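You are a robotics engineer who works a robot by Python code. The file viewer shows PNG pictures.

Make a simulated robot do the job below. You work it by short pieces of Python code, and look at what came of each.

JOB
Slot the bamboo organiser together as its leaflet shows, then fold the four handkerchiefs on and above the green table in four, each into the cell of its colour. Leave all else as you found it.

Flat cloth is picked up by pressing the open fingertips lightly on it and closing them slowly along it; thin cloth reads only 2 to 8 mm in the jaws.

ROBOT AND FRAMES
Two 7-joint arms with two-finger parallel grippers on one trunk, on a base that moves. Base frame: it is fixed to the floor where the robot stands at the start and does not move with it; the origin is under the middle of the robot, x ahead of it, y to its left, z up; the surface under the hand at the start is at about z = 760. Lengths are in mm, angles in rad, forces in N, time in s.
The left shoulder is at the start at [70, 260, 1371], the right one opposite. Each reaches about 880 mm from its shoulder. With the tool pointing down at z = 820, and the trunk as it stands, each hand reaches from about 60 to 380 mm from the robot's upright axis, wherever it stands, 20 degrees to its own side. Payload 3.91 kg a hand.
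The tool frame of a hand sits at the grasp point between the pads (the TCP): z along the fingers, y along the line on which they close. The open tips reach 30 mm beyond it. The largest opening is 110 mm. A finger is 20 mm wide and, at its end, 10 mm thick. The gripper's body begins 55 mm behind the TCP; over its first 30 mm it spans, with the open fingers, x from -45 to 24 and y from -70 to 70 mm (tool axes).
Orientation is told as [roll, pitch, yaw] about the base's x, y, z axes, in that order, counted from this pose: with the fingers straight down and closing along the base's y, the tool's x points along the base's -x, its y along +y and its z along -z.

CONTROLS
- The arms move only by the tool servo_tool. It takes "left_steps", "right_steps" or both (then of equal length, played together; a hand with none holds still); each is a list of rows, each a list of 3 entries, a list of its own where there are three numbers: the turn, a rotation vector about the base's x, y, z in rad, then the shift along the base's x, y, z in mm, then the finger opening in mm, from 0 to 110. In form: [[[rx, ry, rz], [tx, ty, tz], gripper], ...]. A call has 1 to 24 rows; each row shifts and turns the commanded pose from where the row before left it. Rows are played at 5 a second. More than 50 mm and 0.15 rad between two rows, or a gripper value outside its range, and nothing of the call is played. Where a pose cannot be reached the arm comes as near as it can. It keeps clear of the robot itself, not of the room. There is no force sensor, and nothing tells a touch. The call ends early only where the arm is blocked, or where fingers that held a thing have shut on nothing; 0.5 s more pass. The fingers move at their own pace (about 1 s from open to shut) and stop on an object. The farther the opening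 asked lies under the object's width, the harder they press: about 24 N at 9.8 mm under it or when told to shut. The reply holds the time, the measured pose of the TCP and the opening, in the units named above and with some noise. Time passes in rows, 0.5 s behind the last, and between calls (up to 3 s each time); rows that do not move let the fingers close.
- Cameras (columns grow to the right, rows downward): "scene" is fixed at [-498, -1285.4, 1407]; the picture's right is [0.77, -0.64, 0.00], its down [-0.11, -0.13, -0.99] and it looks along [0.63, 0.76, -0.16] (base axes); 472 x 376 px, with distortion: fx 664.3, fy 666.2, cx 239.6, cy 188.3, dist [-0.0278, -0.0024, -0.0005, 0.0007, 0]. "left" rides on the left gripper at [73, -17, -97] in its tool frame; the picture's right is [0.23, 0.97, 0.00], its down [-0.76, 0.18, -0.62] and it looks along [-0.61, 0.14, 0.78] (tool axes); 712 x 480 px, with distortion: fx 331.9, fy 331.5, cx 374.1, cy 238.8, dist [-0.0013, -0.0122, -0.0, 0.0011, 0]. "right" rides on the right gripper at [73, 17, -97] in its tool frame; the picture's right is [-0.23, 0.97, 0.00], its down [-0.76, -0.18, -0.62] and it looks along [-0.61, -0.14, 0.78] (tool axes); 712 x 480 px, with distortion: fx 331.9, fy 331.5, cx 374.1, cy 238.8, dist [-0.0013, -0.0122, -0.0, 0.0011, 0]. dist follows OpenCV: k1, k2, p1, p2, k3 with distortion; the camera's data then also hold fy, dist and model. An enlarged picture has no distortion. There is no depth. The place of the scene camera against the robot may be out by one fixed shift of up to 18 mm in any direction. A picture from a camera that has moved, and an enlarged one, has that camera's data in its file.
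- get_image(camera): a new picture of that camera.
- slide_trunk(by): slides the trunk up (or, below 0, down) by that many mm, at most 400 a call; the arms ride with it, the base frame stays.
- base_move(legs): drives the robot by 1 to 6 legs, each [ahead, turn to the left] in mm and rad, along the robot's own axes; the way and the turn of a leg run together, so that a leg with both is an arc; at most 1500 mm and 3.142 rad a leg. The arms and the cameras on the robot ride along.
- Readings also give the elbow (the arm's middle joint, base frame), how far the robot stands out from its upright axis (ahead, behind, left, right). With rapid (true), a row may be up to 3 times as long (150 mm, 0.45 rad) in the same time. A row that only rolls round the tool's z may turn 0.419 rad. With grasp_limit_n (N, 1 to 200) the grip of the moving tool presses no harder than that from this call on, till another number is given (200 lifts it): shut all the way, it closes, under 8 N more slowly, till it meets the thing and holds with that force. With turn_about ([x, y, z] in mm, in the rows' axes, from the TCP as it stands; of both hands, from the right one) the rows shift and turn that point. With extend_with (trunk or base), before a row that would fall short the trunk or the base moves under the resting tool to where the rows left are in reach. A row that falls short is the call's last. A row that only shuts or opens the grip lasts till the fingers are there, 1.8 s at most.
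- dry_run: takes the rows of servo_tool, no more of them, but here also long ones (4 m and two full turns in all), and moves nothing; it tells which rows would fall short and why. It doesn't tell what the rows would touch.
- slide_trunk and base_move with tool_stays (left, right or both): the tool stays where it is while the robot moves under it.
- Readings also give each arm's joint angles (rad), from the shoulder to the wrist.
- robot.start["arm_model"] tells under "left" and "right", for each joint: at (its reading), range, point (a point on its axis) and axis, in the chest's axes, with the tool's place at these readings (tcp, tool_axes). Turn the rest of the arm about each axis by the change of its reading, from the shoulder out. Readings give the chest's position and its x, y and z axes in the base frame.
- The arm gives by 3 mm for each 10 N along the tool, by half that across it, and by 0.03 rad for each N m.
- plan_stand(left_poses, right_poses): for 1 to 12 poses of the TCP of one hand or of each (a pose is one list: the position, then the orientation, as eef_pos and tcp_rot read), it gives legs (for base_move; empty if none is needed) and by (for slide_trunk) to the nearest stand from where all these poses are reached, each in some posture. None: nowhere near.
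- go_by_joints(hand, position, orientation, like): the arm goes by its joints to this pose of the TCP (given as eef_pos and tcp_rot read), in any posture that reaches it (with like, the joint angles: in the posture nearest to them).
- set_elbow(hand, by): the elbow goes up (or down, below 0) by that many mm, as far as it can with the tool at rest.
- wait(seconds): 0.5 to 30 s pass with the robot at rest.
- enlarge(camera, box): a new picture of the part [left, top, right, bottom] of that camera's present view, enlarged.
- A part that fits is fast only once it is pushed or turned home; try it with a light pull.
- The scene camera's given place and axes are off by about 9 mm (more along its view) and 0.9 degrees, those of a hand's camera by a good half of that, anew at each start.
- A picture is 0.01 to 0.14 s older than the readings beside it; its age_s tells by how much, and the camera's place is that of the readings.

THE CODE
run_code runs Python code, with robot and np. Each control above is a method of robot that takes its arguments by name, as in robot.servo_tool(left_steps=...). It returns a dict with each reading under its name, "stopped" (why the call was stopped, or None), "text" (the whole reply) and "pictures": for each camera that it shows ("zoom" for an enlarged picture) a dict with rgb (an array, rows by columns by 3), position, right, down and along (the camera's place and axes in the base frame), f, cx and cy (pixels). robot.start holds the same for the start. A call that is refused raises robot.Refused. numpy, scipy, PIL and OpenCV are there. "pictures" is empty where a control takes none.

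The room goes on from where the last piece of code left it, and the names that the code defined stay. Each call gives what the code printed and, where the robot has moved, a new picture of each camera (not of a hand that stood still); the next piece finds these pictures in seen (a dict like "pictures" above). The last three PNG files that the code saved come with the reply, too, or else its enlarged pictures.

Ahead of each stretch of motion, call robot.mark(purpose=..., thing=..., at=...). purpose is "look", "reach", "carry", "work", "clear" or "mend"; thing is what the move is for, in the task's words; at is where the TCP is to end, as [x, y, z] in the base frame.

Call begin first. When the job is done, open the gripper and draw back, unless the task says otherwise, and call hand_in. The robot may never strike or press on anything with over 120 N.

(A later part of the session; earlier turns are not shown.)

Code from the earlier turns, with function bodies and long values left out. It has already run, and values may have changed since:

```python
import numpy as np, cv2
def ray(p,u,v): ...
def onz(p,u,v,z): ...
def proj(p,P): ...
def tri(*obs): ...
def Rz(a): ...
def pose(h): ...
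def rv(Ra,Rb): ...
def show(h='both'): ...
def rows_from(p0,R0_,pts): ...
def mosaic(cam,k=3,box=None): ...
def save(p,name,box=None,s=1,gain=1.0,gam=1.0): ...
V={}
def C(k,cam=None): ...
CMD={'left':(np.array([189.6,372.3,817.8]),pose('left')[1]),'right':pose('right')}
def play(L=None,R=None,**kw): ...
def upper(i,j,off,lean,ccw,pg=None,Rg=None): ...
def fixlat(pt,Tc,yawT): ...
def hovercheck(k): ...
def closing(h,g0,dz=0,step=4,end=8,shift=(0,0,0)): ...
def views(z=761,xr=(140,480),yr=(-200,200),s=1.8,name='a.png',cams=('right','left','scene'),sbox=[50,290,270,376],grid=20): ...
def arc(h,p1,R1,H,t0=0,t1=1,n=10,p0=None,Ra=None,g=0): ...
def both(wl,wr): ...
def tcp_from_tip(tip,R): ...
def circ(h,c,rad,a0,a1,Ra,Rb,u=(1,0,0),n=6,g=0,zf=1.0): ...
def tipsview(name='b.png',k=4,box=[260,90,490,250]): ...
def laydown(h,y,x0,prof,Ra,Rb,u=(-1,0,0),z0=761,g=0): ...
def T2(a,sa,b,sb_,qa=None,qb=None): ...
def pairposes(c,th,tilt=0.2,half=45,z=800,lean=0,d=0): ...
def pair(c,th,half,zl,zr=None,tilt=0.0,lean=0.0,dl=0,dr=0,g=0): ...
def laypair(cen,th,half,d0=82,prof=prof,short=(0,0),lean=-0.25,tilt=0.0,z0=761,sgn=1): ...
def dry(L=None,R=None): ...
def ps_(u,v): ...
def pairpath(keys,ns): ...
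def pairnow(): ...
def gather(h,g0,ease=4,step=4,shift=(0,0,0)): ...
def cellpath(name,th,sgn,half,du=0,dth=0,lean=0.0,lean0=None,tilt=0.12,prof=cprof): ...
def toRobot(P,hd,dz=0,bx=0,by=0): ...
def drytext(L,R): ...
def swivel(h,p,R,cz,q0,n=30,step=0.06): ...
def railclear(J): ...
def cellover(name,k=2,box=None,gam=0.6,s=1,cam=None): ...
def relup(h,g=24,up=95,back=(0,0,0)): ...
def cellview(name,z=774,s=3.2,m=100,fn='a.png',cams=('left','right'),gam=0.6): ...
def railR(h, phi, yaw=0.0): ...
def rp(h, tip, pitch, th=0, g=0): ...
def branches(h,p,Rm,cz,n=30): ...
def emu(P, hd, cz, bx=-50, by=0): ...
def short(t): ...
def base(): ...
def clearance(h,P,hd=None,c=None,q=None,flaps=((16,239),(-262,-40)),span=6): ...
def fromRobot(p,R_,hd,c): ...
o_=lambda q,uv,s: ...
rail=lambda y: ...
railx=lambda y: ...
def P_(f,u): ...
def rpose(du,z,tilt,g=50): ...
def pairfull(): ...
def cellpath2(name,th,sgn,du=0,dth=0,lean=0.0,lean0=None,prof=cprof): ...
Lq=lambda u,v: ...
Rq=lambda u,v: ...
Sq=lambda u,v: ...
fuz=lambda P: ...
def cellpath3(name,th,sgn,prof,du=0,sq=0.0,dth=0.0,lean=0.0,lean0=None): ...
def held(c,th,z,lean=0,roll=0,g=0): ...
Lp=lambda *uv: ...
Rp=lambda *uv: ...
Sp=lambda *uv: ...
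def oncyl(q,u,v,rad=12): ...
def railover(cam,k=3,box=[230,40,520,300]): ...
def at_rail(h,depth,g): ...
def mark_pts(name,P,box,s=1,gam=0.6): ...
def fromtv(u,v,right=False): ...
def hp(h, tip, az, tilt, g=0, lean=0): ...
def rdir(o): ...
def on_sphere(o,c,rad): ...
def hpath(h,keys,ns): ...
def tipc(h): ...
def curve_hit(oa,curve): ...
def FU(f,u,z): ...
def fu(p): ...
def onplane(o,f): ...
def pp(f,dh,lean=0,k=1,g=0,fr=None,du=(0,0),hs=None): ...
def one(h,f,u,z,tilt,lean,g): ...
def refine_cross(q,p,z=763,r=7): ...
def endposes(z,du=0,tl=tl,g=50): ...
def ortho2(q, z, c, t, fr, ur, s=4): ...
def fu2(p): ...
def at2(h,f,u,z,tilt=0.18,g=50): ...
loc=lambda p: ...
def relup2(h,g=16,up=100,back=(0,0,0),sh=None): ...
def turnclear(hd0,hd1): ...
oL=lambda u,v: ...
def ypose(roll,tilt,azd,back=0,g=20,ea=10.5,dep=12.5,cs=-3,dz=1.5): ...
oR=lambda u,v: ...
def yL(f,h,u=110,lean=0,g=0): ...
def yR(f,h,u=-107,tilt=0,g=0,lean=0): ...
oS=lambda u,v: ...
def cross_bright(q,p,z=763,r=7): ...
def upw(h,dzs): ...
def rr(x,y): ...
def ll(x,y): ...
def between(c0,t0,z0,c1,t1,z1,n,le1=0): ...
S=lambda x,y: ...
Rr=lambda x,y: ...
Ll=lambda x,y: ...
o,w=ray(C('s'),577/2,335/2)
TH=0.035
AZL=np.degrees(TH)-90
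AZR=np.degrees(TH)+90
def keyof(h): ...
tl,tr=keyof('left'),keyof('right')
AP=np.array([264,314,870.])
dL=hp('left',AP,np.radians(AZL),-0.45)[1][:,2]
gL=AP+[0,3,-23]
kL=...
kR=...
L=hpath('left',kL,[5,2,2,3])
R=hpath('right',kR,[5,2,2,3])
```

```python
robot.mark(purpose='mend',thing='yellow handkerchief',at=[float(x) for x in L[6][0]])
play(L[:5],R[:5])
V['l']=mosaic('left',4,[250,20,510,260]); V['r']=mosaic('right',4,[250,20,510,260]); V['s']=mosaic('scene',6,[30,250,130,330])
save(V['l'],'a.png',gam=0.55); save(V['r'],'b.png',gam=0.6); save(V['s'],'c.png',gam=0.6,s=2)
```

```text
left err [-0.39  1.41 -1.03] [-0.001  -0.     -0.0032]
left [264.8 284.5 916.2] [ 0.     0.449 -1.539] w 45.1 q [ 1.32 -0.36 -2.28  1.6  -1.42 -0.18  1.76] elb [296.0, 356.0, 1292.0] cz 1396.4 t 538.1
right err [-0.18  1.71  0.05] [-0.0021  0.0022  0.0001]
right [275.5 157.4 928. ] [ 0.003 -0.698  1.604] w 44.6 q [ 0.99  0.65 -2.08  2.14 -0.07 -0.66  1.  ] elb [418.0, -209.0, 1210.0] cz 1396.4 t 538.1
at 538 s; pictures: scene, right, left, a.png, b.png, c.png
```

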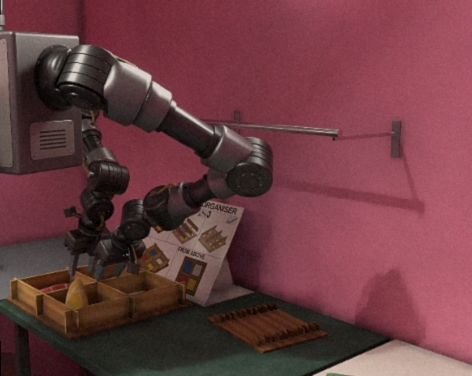

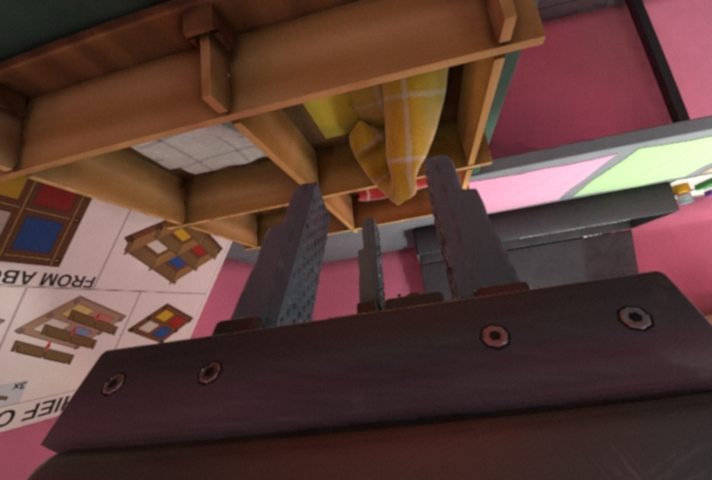

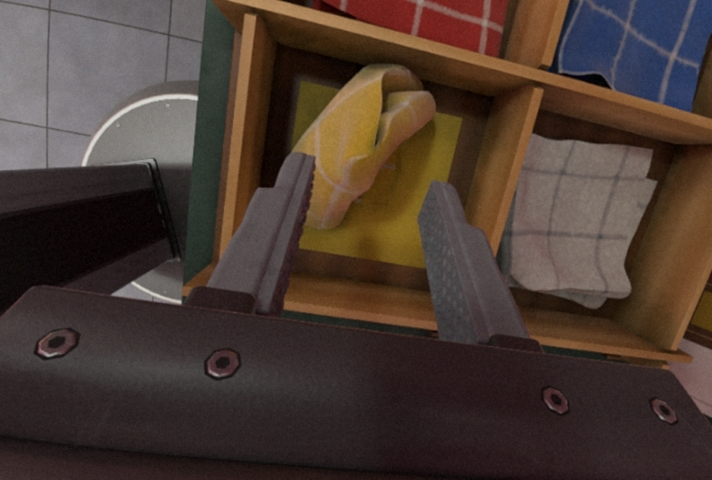

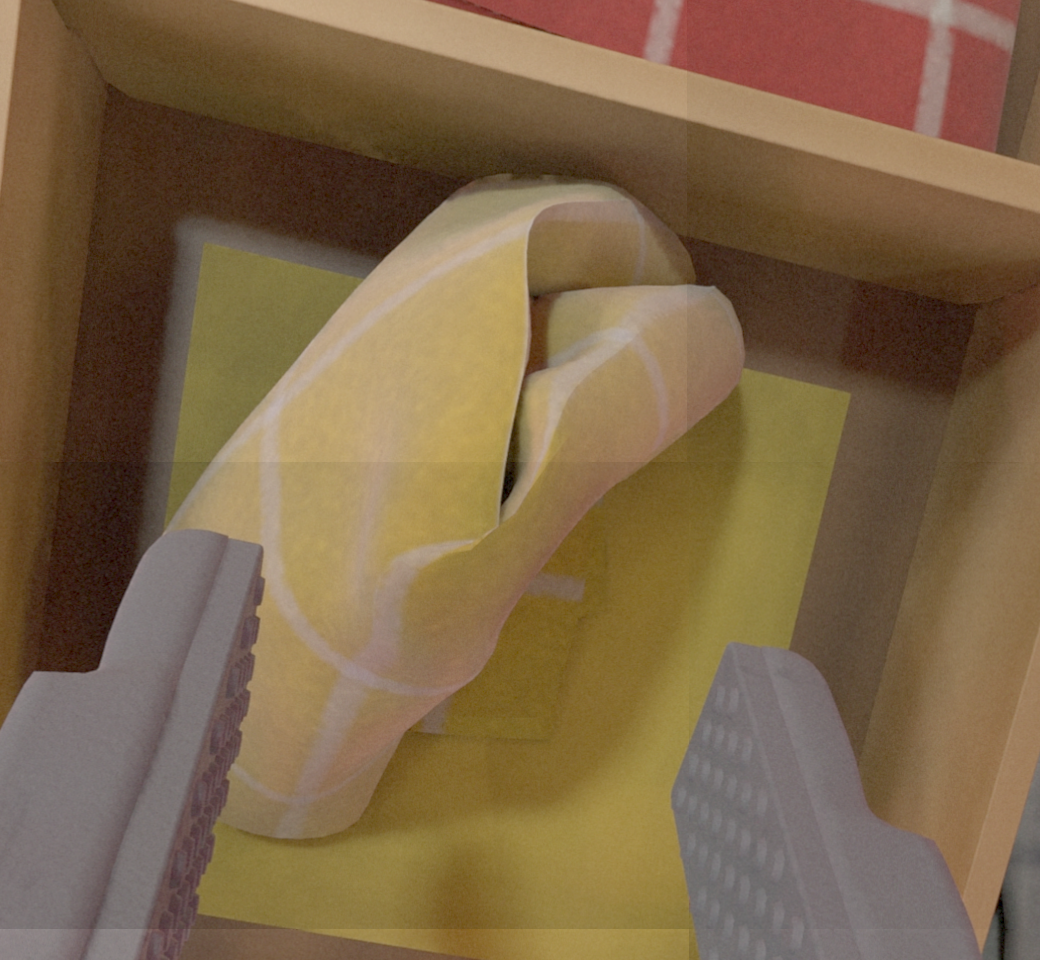

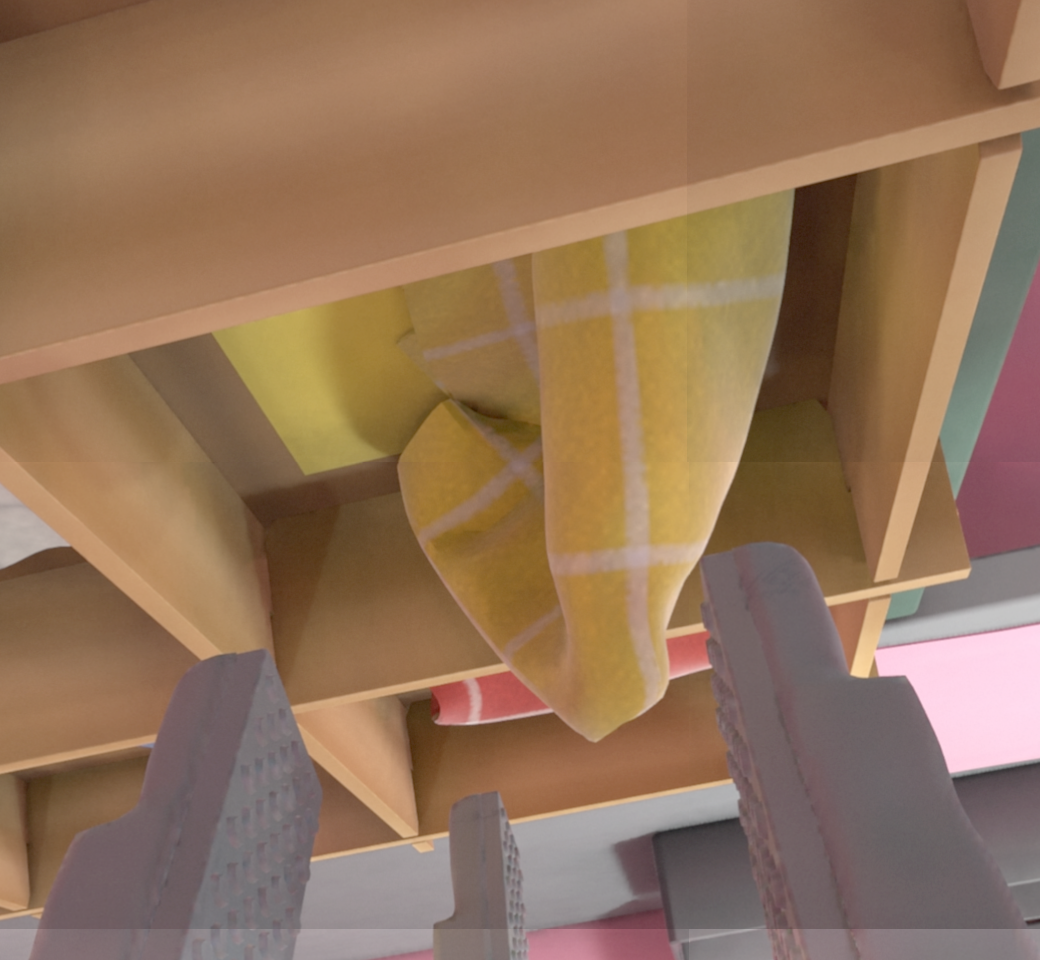

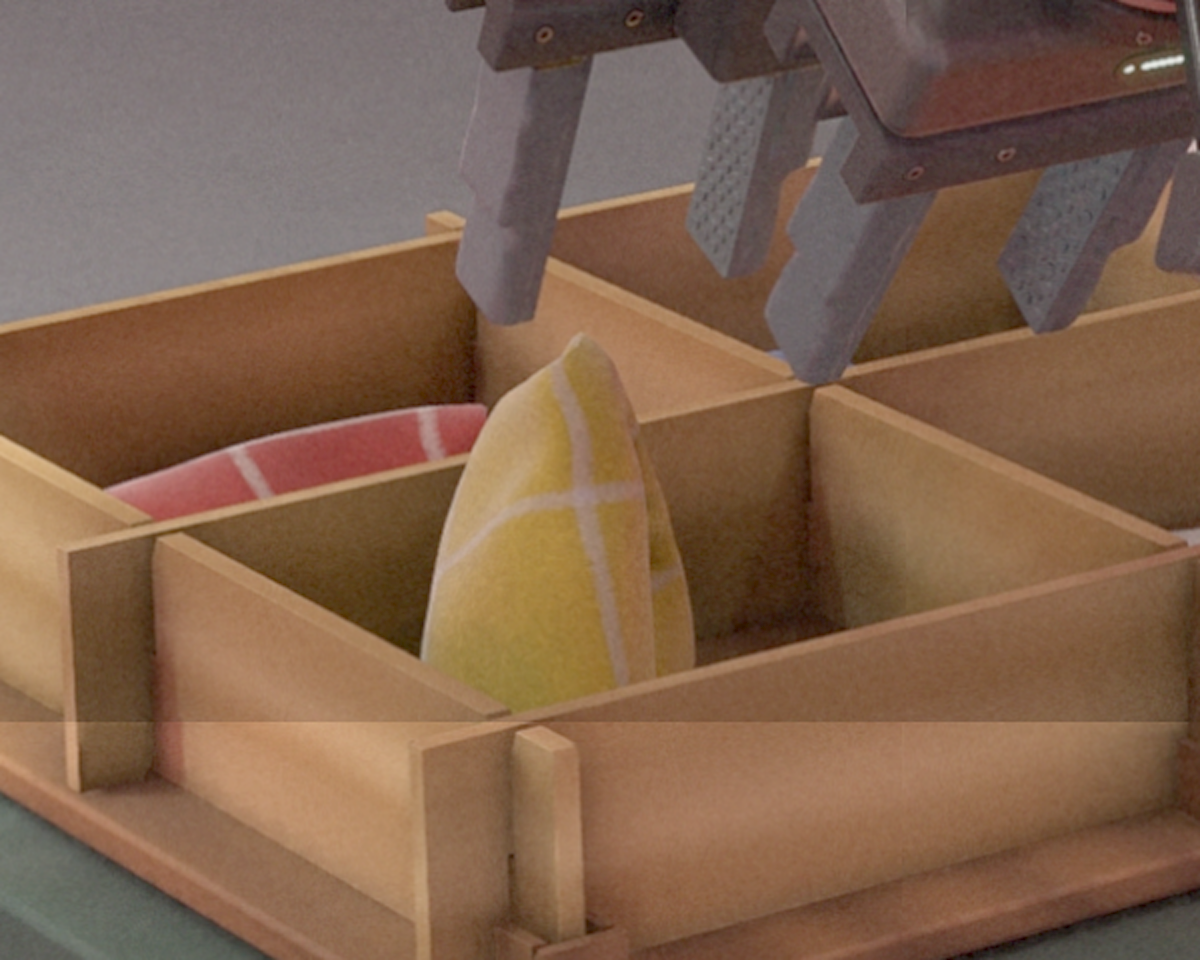

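```python
print('apex',tri(S(581,334),Rr(595,741),Ll(487,535)))
print('apex2',tri(S(581,334),Rr(595,741)),tri(Rr(595,741),Ll(487,535)))
print('midstripe top',tri(S(556,367),Rr(655,697),Ll(405,565)))
print('cross48',tri(S(584,494),Rr(638,558),Ll(355,670)))
print('cross96',tri(Rr(621,300),Ll(298,800)))
print('+48 on crease1',tri(Rr(508,655),Ll(630,330)))
P=tri(Rr(595,741),Ll(487,535))[0]
for nm,px in (('-48 crease1',(528,225)),('+48 crease1',(630,330)),('-48 cross',(272,415))):
    o,w=ray(C('l'),*px)
    print(nm,[ (np.round(o+w*(z-o[2])/w[2]).tolist(),round(np.linalg.norm(o+w*(z-o[2])/w[2]-P))) for z in (850,840,830,820,810)])
```

```text
apex (array([265.3 , 312.15, 870.5 ]), [1.4, 2.9, 1.7])
apex2 (array([268.19, 321.19, 867.76]), [0.7, 0.7]) (array([265.88, 311.57, 871.23]), [2.2, 2.2])
midstripe top (array([254.85, 306.19, 865.9 ]), [0.2, 0.7, 0.7])
cross48 (array([253.  , 290.96, 841.25]), [0.4, 0.5, 0.1])
cross96 (array([248.79, 264.17, 802.45]), [0.0, 0.0])
+48 on crease1 (array([282.77, 343.44, 835.7 ]), [3.1, 3.1])
-48 crease1 [([262.0, 349.0, 850.0], 43), ([263.0, 351.0, 840.0], 51), ([263.0, 354.0, 830.0], 59), ([264.0, 356.0, 820.0], 68), ([265.0, 359.0, 810.0], 77)]
+48 crease1 [([277.0, 341.0, 850.0], 38), ([279.0, 343.0, 840.0], 46), ([281.0, 344.0, 830.0], 55), ([282.0, 346.0, 820.0], 64), ([284.0, 348.0, 810.0], 74)]
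-48 cross [([236.0, 320.0, 850.0], 37), ([236.0, 321.0, 840.0], 45), ([235.0, 322.0, 830.0], 53), ([234.0, 322.0, 820.0], 61), ([233.0, 323.0, 810.0], 70)]
at 538 s; pictures: none, as the robot has not moved
```

```python
t0_=tipc('left'); gL=np.array([262,316,847.]); dL=hp('left',gL,np.radians(-110),-0.45)[1][:,2]
L=hpath('left',[(t0_,AZL,-0.45,45,0),(gL-dL*34,-104,-0.45,60,0),(gL,-110,-0.45,60,0)],[3,3])
L+=hpath('left',[(gL,-110,-0.45,60,0),(gL,-110,-0.45,12,0)],[6])+[hp('left',gL,np.radians(-110),-0.45,0)]*2
print(robot.dry_run(left_steps=rows_from(*CMD['left'],L))['text'][:300])
robot.mark(purpose='mend',thing='yellow handkerchief',at=[float(x) for x in L[-1][0]])
play(L,None)
V['l']=mosaic('left',4,[250,20,510,260]); V['r']=mosaic('right',4,[250,20,510,260]); V['s']=mosaic('scene',6,[30,250,130,330])
save(V['l'],'a.png',gam=0.55); save(V['r'],'b.png',gam=0.6); save(V['s'],'c.png',gam=0.6,s=2)
```

```text
every row is in reach
left err [ 0.66  0.66 -0.41] [ 0.0006  0.0017 -0.0013]
left [258.2 304.4 873.6] [-0.002  0.45  -1.922] w 2.6 q [ 1.24 -0.34 -2.41  1.64 -1.34 -0.43  1.48] elb [287.0, 363.0, 1262.0] cz 1396.3 t 547.7
at 548 s; pictures: scene, left, a.png, b.png, c.png
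```

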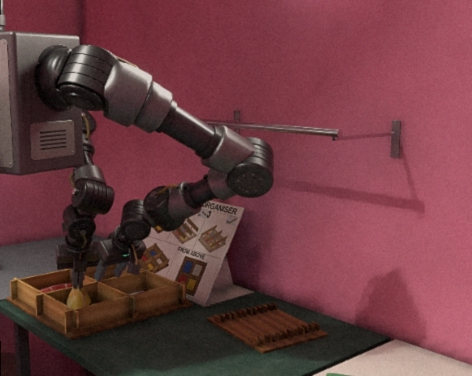

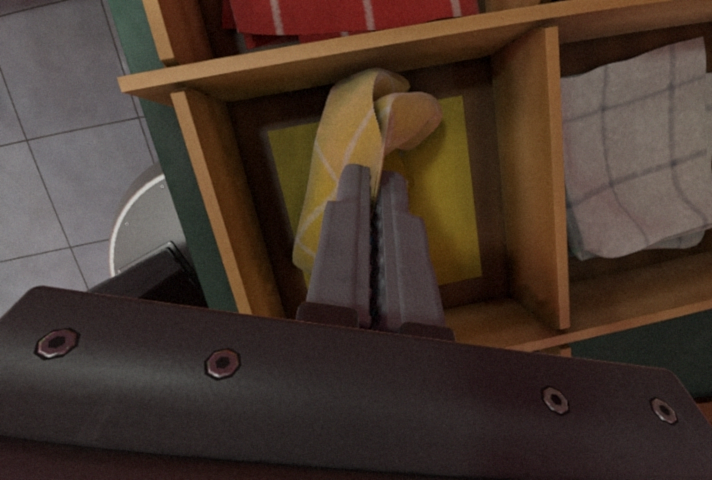

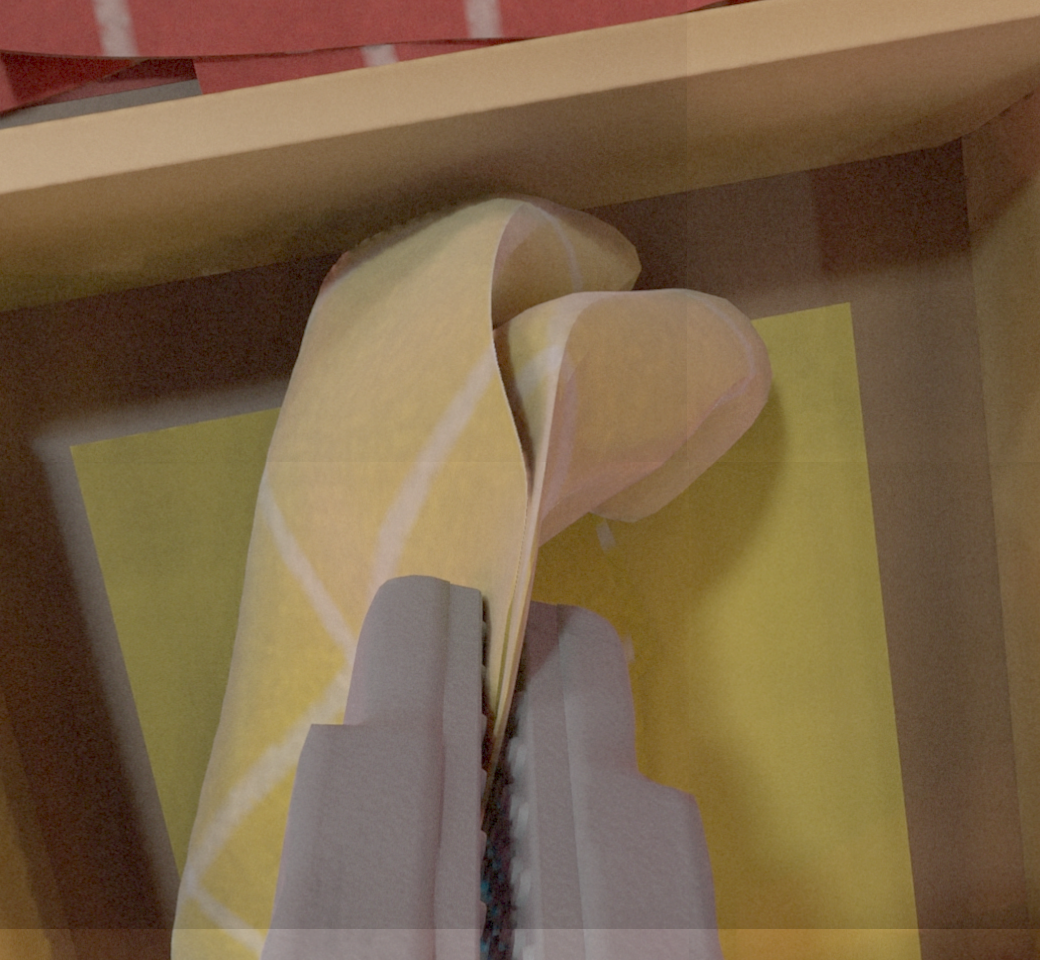

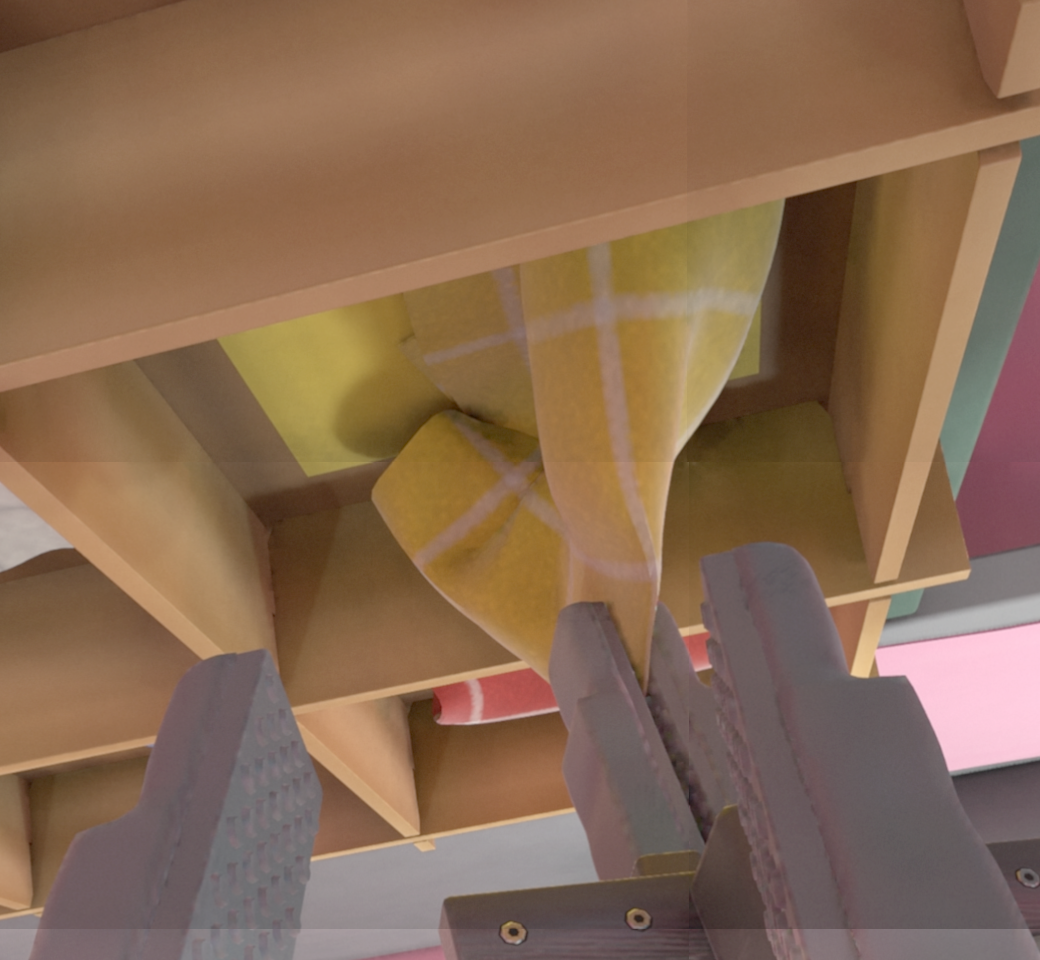

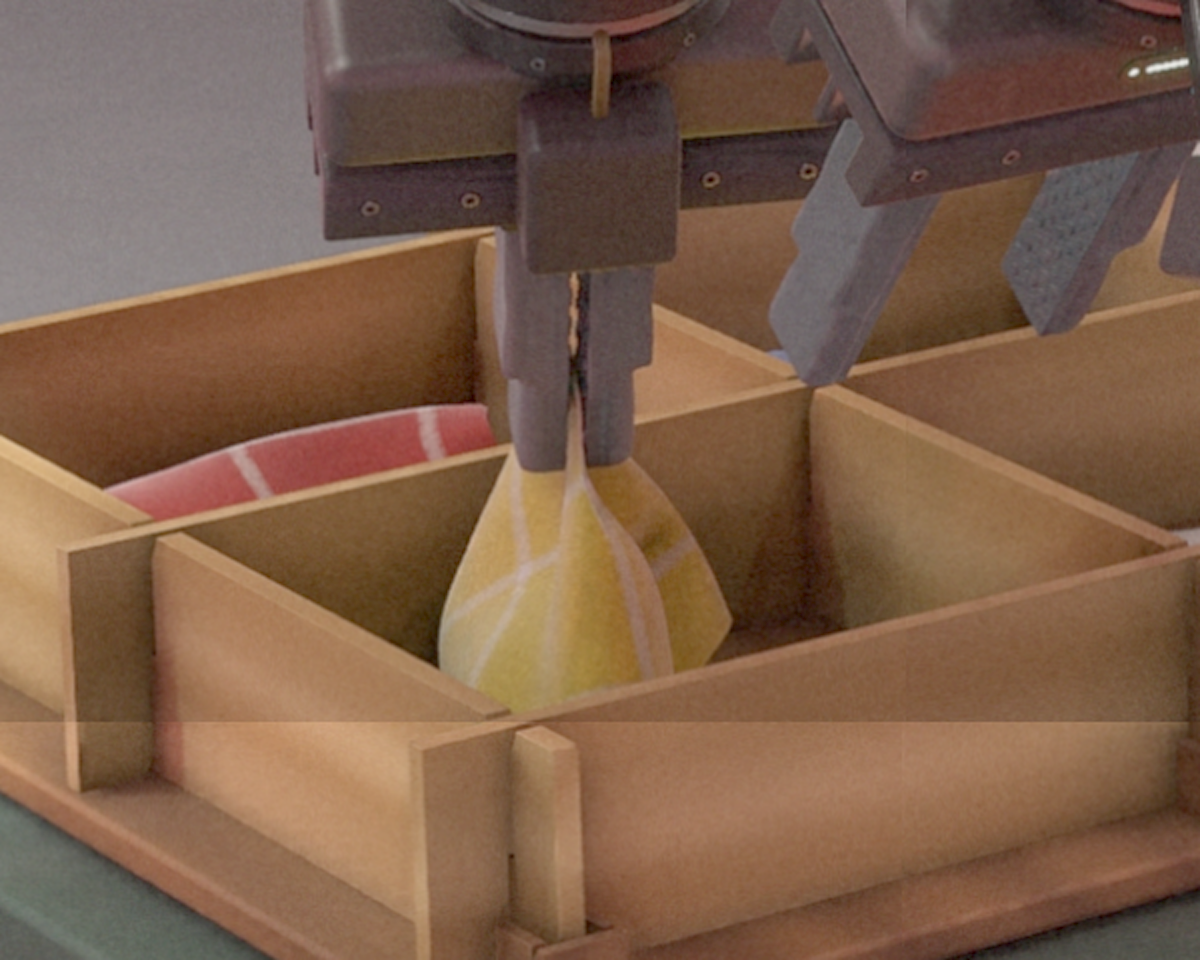

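```python
L=hpath('left',[(gL,-110,-0.45,0,0),(gL+[4,-2,40],-104,-0.45,0,0),((275,312,935),-94,-0.45,0,0),((277,312,960),AZL,-0.45,0,0)],[3,3,2])
R=hpath('right',[((275,175,905),AZR,0.7,45,0),((277,185,940),AZR,0.85,50,0)],[8])
print(short(drytext(L,R)))
robot.mark(purpose='mend',thing='yellow handkerchief',at=[float(x) for x in L[-1][0]])
play(L,R)
V['l']=mosaic('left',4,[250,20,510,260]); V['r']=mosaic('right',3,[200,0,560,330]); V['s']=mosaic('scene',6,[30,230,130,330])
save(V['l'],'a.png',gam=0.55); save(V['r'],'b.png',gam=0.6); save(V['s'],'c.png',gam=0.6,s=2)
```

```text
OK
left err [ 0.44  0.94 -1.11] [-0.     -0.     -0.0032]
left [277.9 299.9 985.9] [ 0.     0.45  -1.539] w 2.6 q [ 1.54 -0.34 -2.24  1.79 -1.37 -0.05  1.83] elb [310.0, 367.0, 1369.0] cz 1397.2 t 550.4
right err [0.01 0.62 0.3 ] [-0.0031  0.0025  0.0012]
right [277.8 163.1 960.1] [ 0.004 -0.847  1.604] w 50.6 q [ 0.95  0.73 -2.04  2.19  0.06 -0.56  0.86] elb [407.0, -236.0, 1210.0] cz 1397.2 t 550.4
at 551 s; pictures: scene, right, left, a.png, b.png, c.png
```

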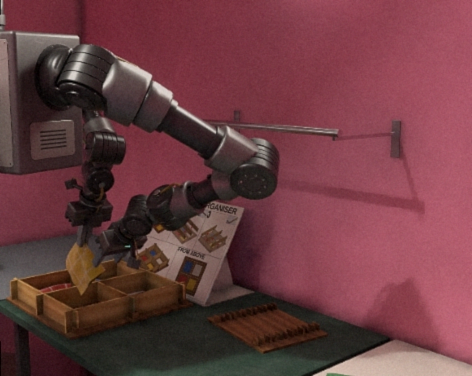

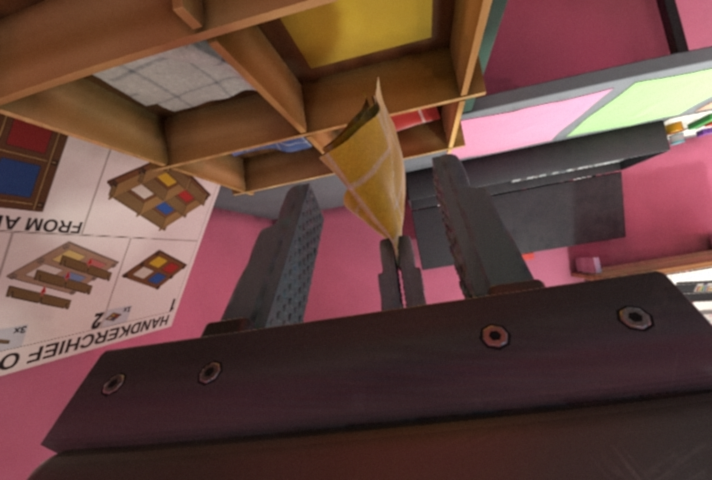

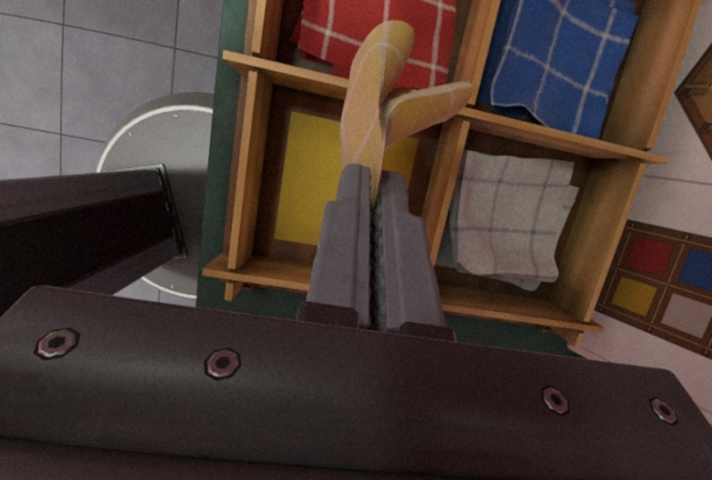

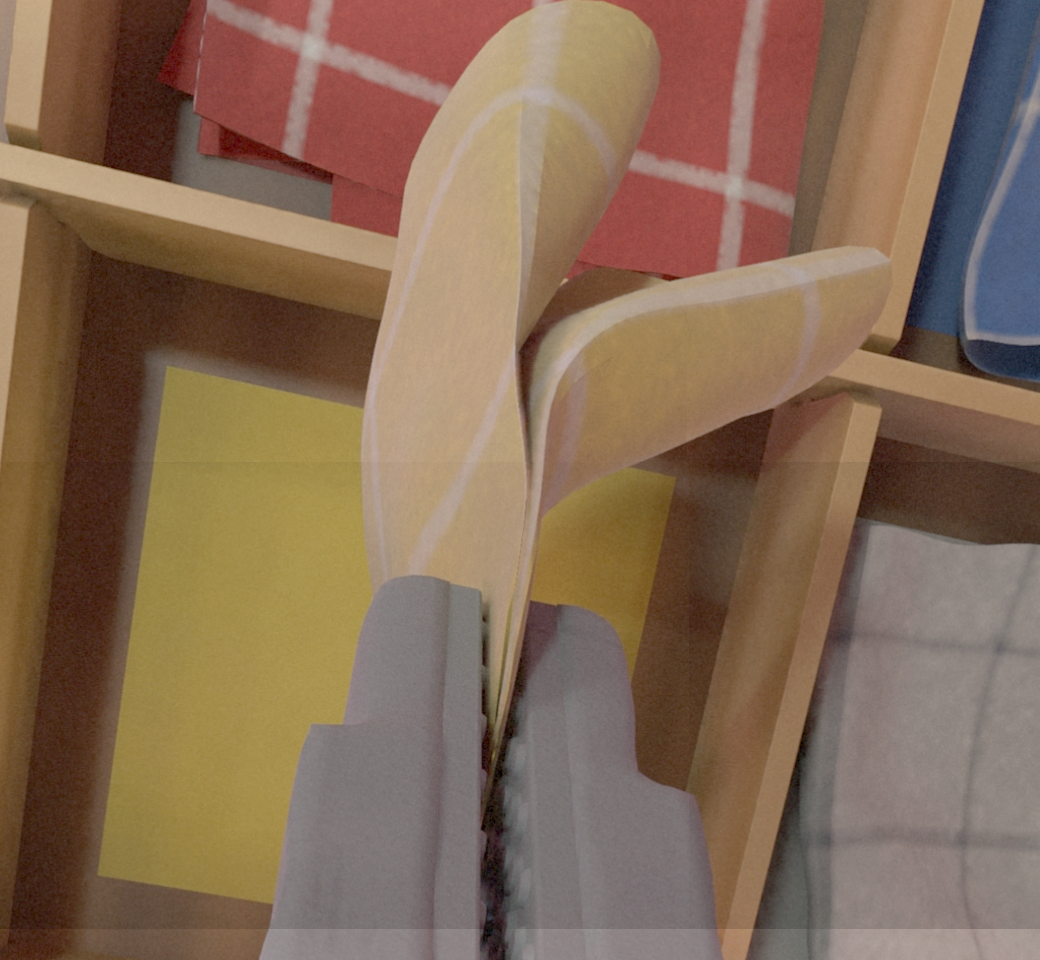

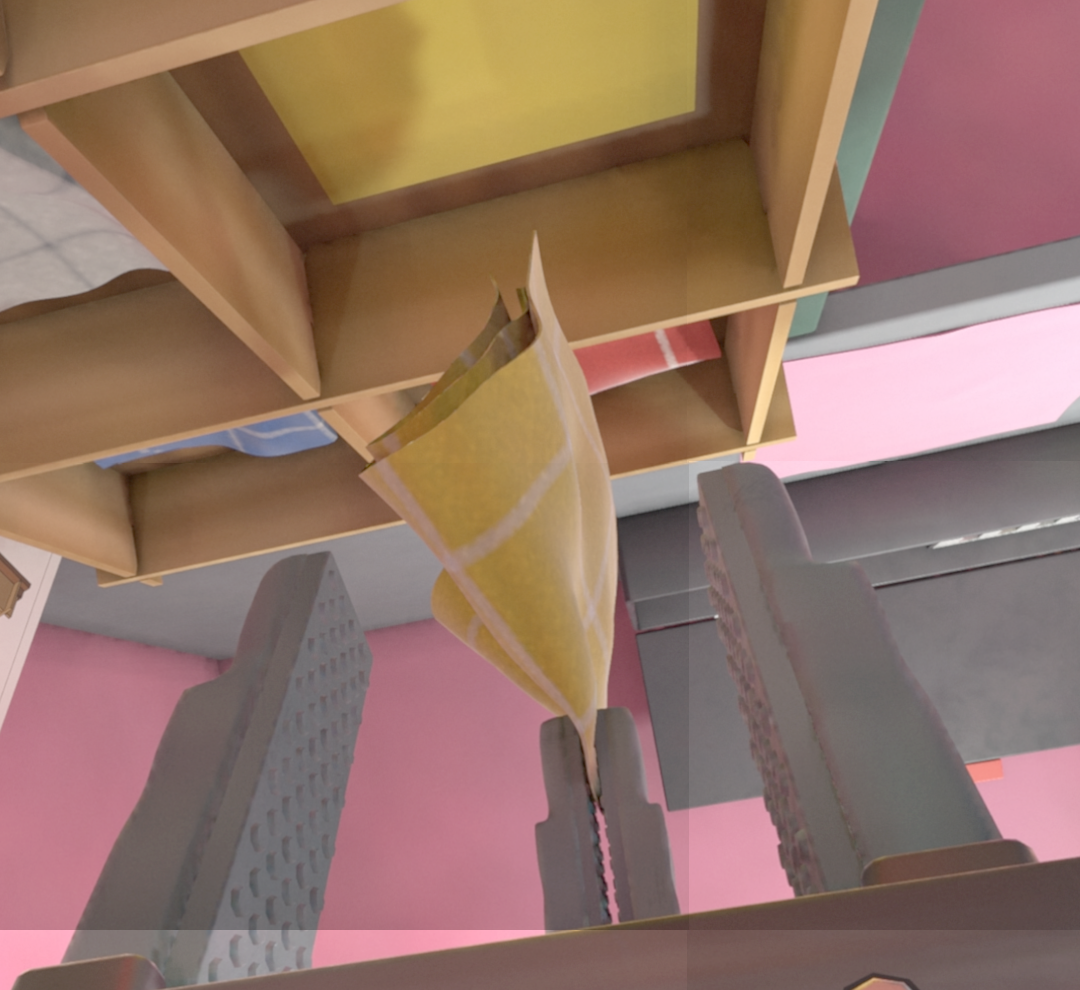

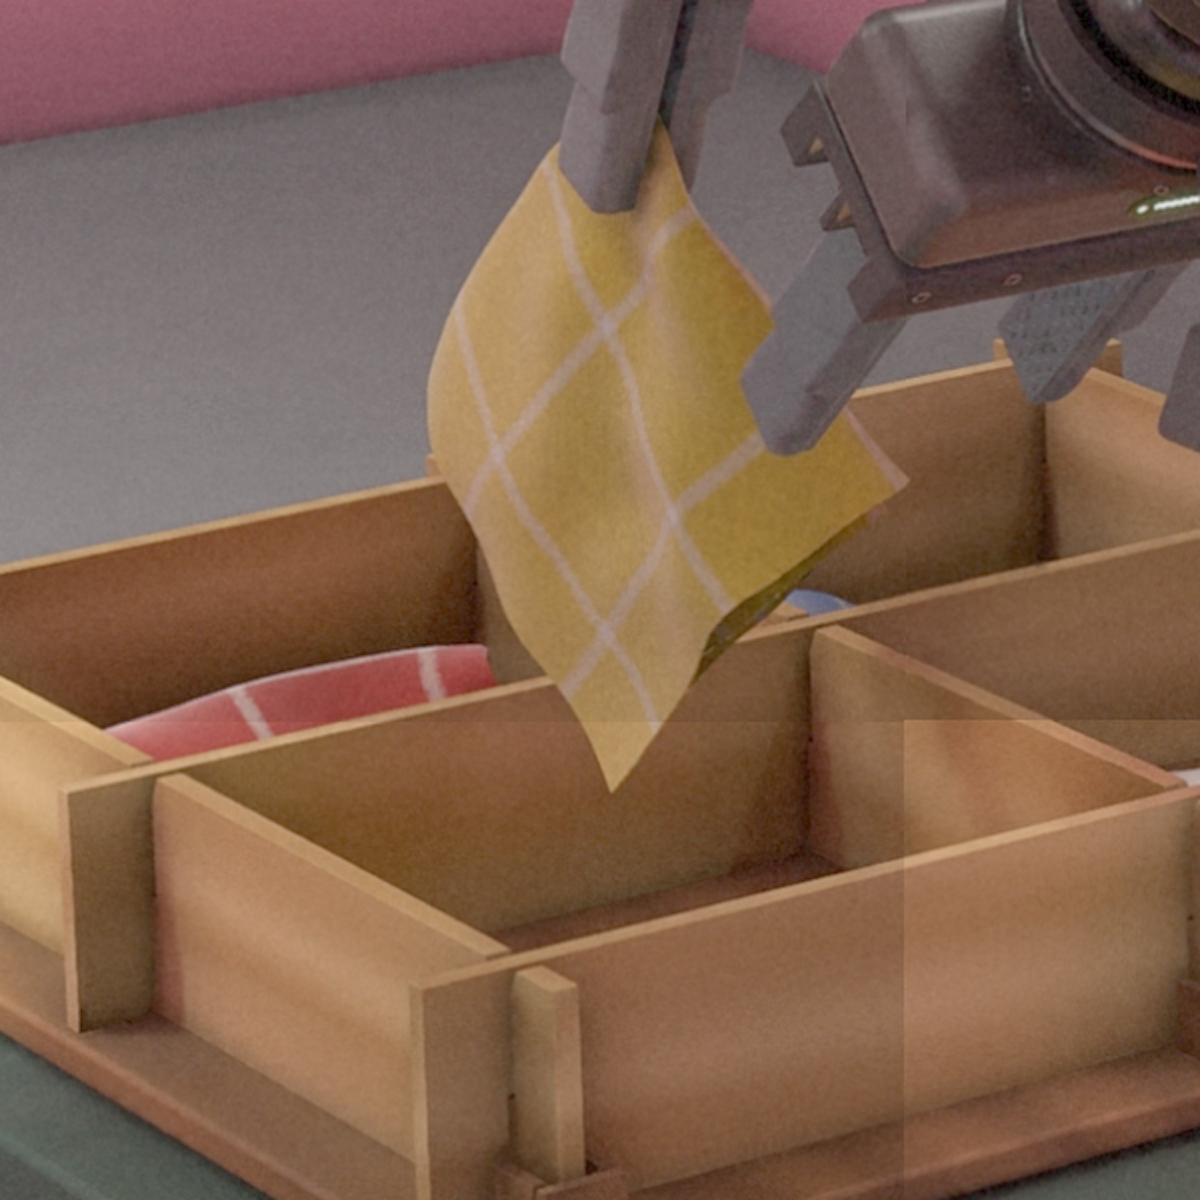

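```python
E,e=tri(S(908,483),Rr(361,474)); print('end',E,e)
B,e=tri(S(612,793),Rr(535,232)); print('bottom',B,e)
X,e=tri(S(675,520),Rr(567,440)); print('96/-48',X,e)
X2,e=tri(S(607,636),Rr(570,400)); print('96/-96?',X2,e)
M48=curve_hit(S(693,210),[Rr(448,560),Rr(520,650),Rr(585,730)]); print('48',M48)
M96=curve_hit(Rr(448,560),[S(693,210),S(772,305),S(850,410),S(908,483)]); print('96',M96)
Q=curve_hit(S(735,612),[Rr(380,460),Rr(470,395),Rr(540,335)]); print('edge -48',Q)
print(tipc('left'),pose('left'))
```

```text
end [315.51 257.06 895.32] [1.1, 1.1]
bottom [268.7  311.59 819.31] [0.9, 0.9]
96/-48 [269.24 276.75 890.74] [0.9, 0.9]
96/-96? [267.4  310.92 862.17] [6.7, 6.7]
48 (array([278.89, 282.32, 957.03]), [0.0, 0.0])
96 (array([299.66, 260.07, 918.5 ]), [0.1, 0.1])
edge -48 (array([271.33, 254.22, 874.74]), [0.7, 0.7])
[277. 312. 960.] (array([277.9, 299.9, 985.9]), array([[-0.03,  1.  , -0.01],
       [ 0.9 ,  0.03,  0.43],
       [ 0.43,  0.  , -0.9 ]]))
at 551 s; pictures: none, as the robot has not moved
```

```python
def nrm(v): v=np.array(v,float); return v/np.linalg.norm(v)
def key_from(tip,p,n,g):
    # right hand: fingers along p, closing along n -> key (tip,az,tilt,g,lean)
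    from scipy.optimize import least_squares
    def res(x):
        Rm=hp('right',np.zeros(3),x[0],x[1],0,x[2])[1]; return np.r_[Rm[:,2]-p,np.cross(Rm[:,1],n)]
    s=least_squares(res,[np.arctan2(p[1],p[0]),0.9,0]); return (np.array(tip),np.degrees(s.x[0]),s.x[1],g,s.x[2])
M9=np.array([301,263,918.]); d_=nrm(E-M48[0]); p_=nrm(X-M9); p_=nrm(p_-d_*(p_@d_)); n_=np.cross(d_,p_); print(d_,p_,n_)
tL=tipc('left')
for rot in (0,-25,-40):
    Q_=Rz(np.radians(rot)); tipR=tL+Q_@(M9+6*d_+19*p_-tL); k=key_from(tipR,Q_@p_,Q_@n_,40)
    kpre=(tipR-Q_@p_*50,)+k[1:]
    print(rot,np.round(k[0]),np.round(k[1:],2),np.round(kpre[0]))
    L=hpath('left',[(tL,AZL,-0.45,0,0),(tL,AZL+rot,-0.45,0,0),(tL,AZL+rot,-0.45,0,0)],[9,2])
    R=hpath('right',[((277,185,940),AZR,0.85,50,0),kpre,k],[9,2])
    print(drytext(L,R)[:300]); print(clearance('right',R[-3::2],flaps=(),span=3),clearance('left',L[-1:],flaps=(),span=3))
```

```text
[ 0.48 -0.33 -0.81] [-0.75  0.33 -0.58] [ 0.46  0.88 -0.09]
0 [290. 267. 902.] [152.54   0.95  40.     0.09] [327. 251. 931.]
every row is in reach
[(114, [454.0, -35.0, 1256.0]), (136, [437.0, -23.0, 1226.0])] [(269, [310.0, 361.0, 1377.0])]
-25 [270. 266. 902.] [127.54   0.95  40.     0.09] [296. 235. 931.]
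every row is in reach
[(134, [434.0, -158.0, 1214.0]), (163, [415.0, -130.0, 1178.0])] [(279, [310.0, 354.0, 1374.0])]
-40 [258. 270. 902.] [112.54   0.95  40.     0.09] [276. 233. 931.]
every row is in reach
[(164, [406.0, -202.0, 1188.0]), (197, [385.0, -169.0, 1149.0])] [(281, [310.0, 356.0, 1371.0])]
at 551 s; pictures: scene
```

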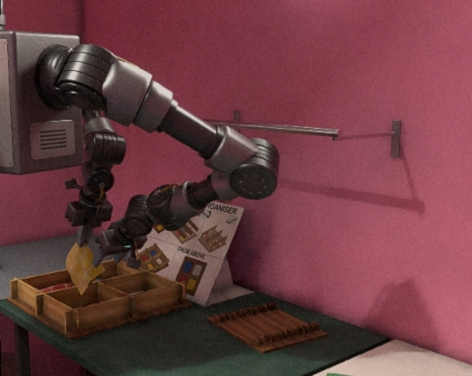

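```python
rot=-32; Q_=Rz(np.radians(rot)); p2=nrm(p_*np.cos(0.1)-d_*np.sin(0.1)); print(p2)
tipR=tL+Q_@(M9+6*d_+19*p_-tL); k=key_from(tipR,Q_@p2,Q_@n_,40); kpre=(tipR-Q_@p2*46,)+k[1:]; print(k,kpre)
L=hpath('left',[(tL,AZL,-0.45,0,0),(tL,AZL+rot,-0.45,0,0)],[7])
R=hpath('right',[((277,185,940),AZR,0.85,50,0),((290,205,933),AZR+20,0.98,44,0.06),kpre],[4,3])
Rg=hpath('right',[kpre,k],[3])
t=drytext(L+L[-1:]*3,R+Rg); print(t[:300])
if short(t)=='OK':
    robot.mark(purpose='mend',thing='yellow handkerchief',at=[float(x) for x in Rg[-1][0]])
    play(L,R)
    V['l']=mosaic('left',4,[250,20,510,260]); V['r']=mosaic('right',3,[200,0,560,330]); V['s']=mosaic('scene',6,[30,230,130,330])
    save(V['l'],'a.png',gam=0.55); save(V['r'],'b.png',gam=0.6); save(V['s'],'c.png',gam=0.6,s=2)
```

```text
[-0.79  0.36 -0.49]
(array([264.07, 267.33, 902.15]), np.float64(120.53946883480796), np.float64(1.051733850091638), 40, np.float64(0.08935675868587453)) (array([286.12, 233.97, 924.88]), np.float64(120.53946883480796), np.float64(1.051733850091638), 40, np.float64(0.08935675868587453))
every row is in reach
left err [ 0.12  1.1  -0.51] [ 0.      0.0021 -0.0028]
left [270.6 301.8 986.5] [-0.002  0.449 -2.098] w 2.6 q [ 1.57 -0.39 -2.31  2.   -1.35 -0.32  1.55] elb [310.0, 353.0, 1375.0] cz 1396.1 t 552.8
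right err [ 0.3   0.29 -0.5 ] [-0.0002 -0.0015  0.0018]
right [300.8 212.5 939.2] [ 0.176 -1.044  1.953] w 39.6 q [ 1.09  0.55 -2.08  1.75 -0.11  0.24  0.85] elb [441.0, -163.0, 1228.0] cz 1396.1 t 552.8
at 553 s; pictures: scene, right, left, a.png, b.png, c.png
```

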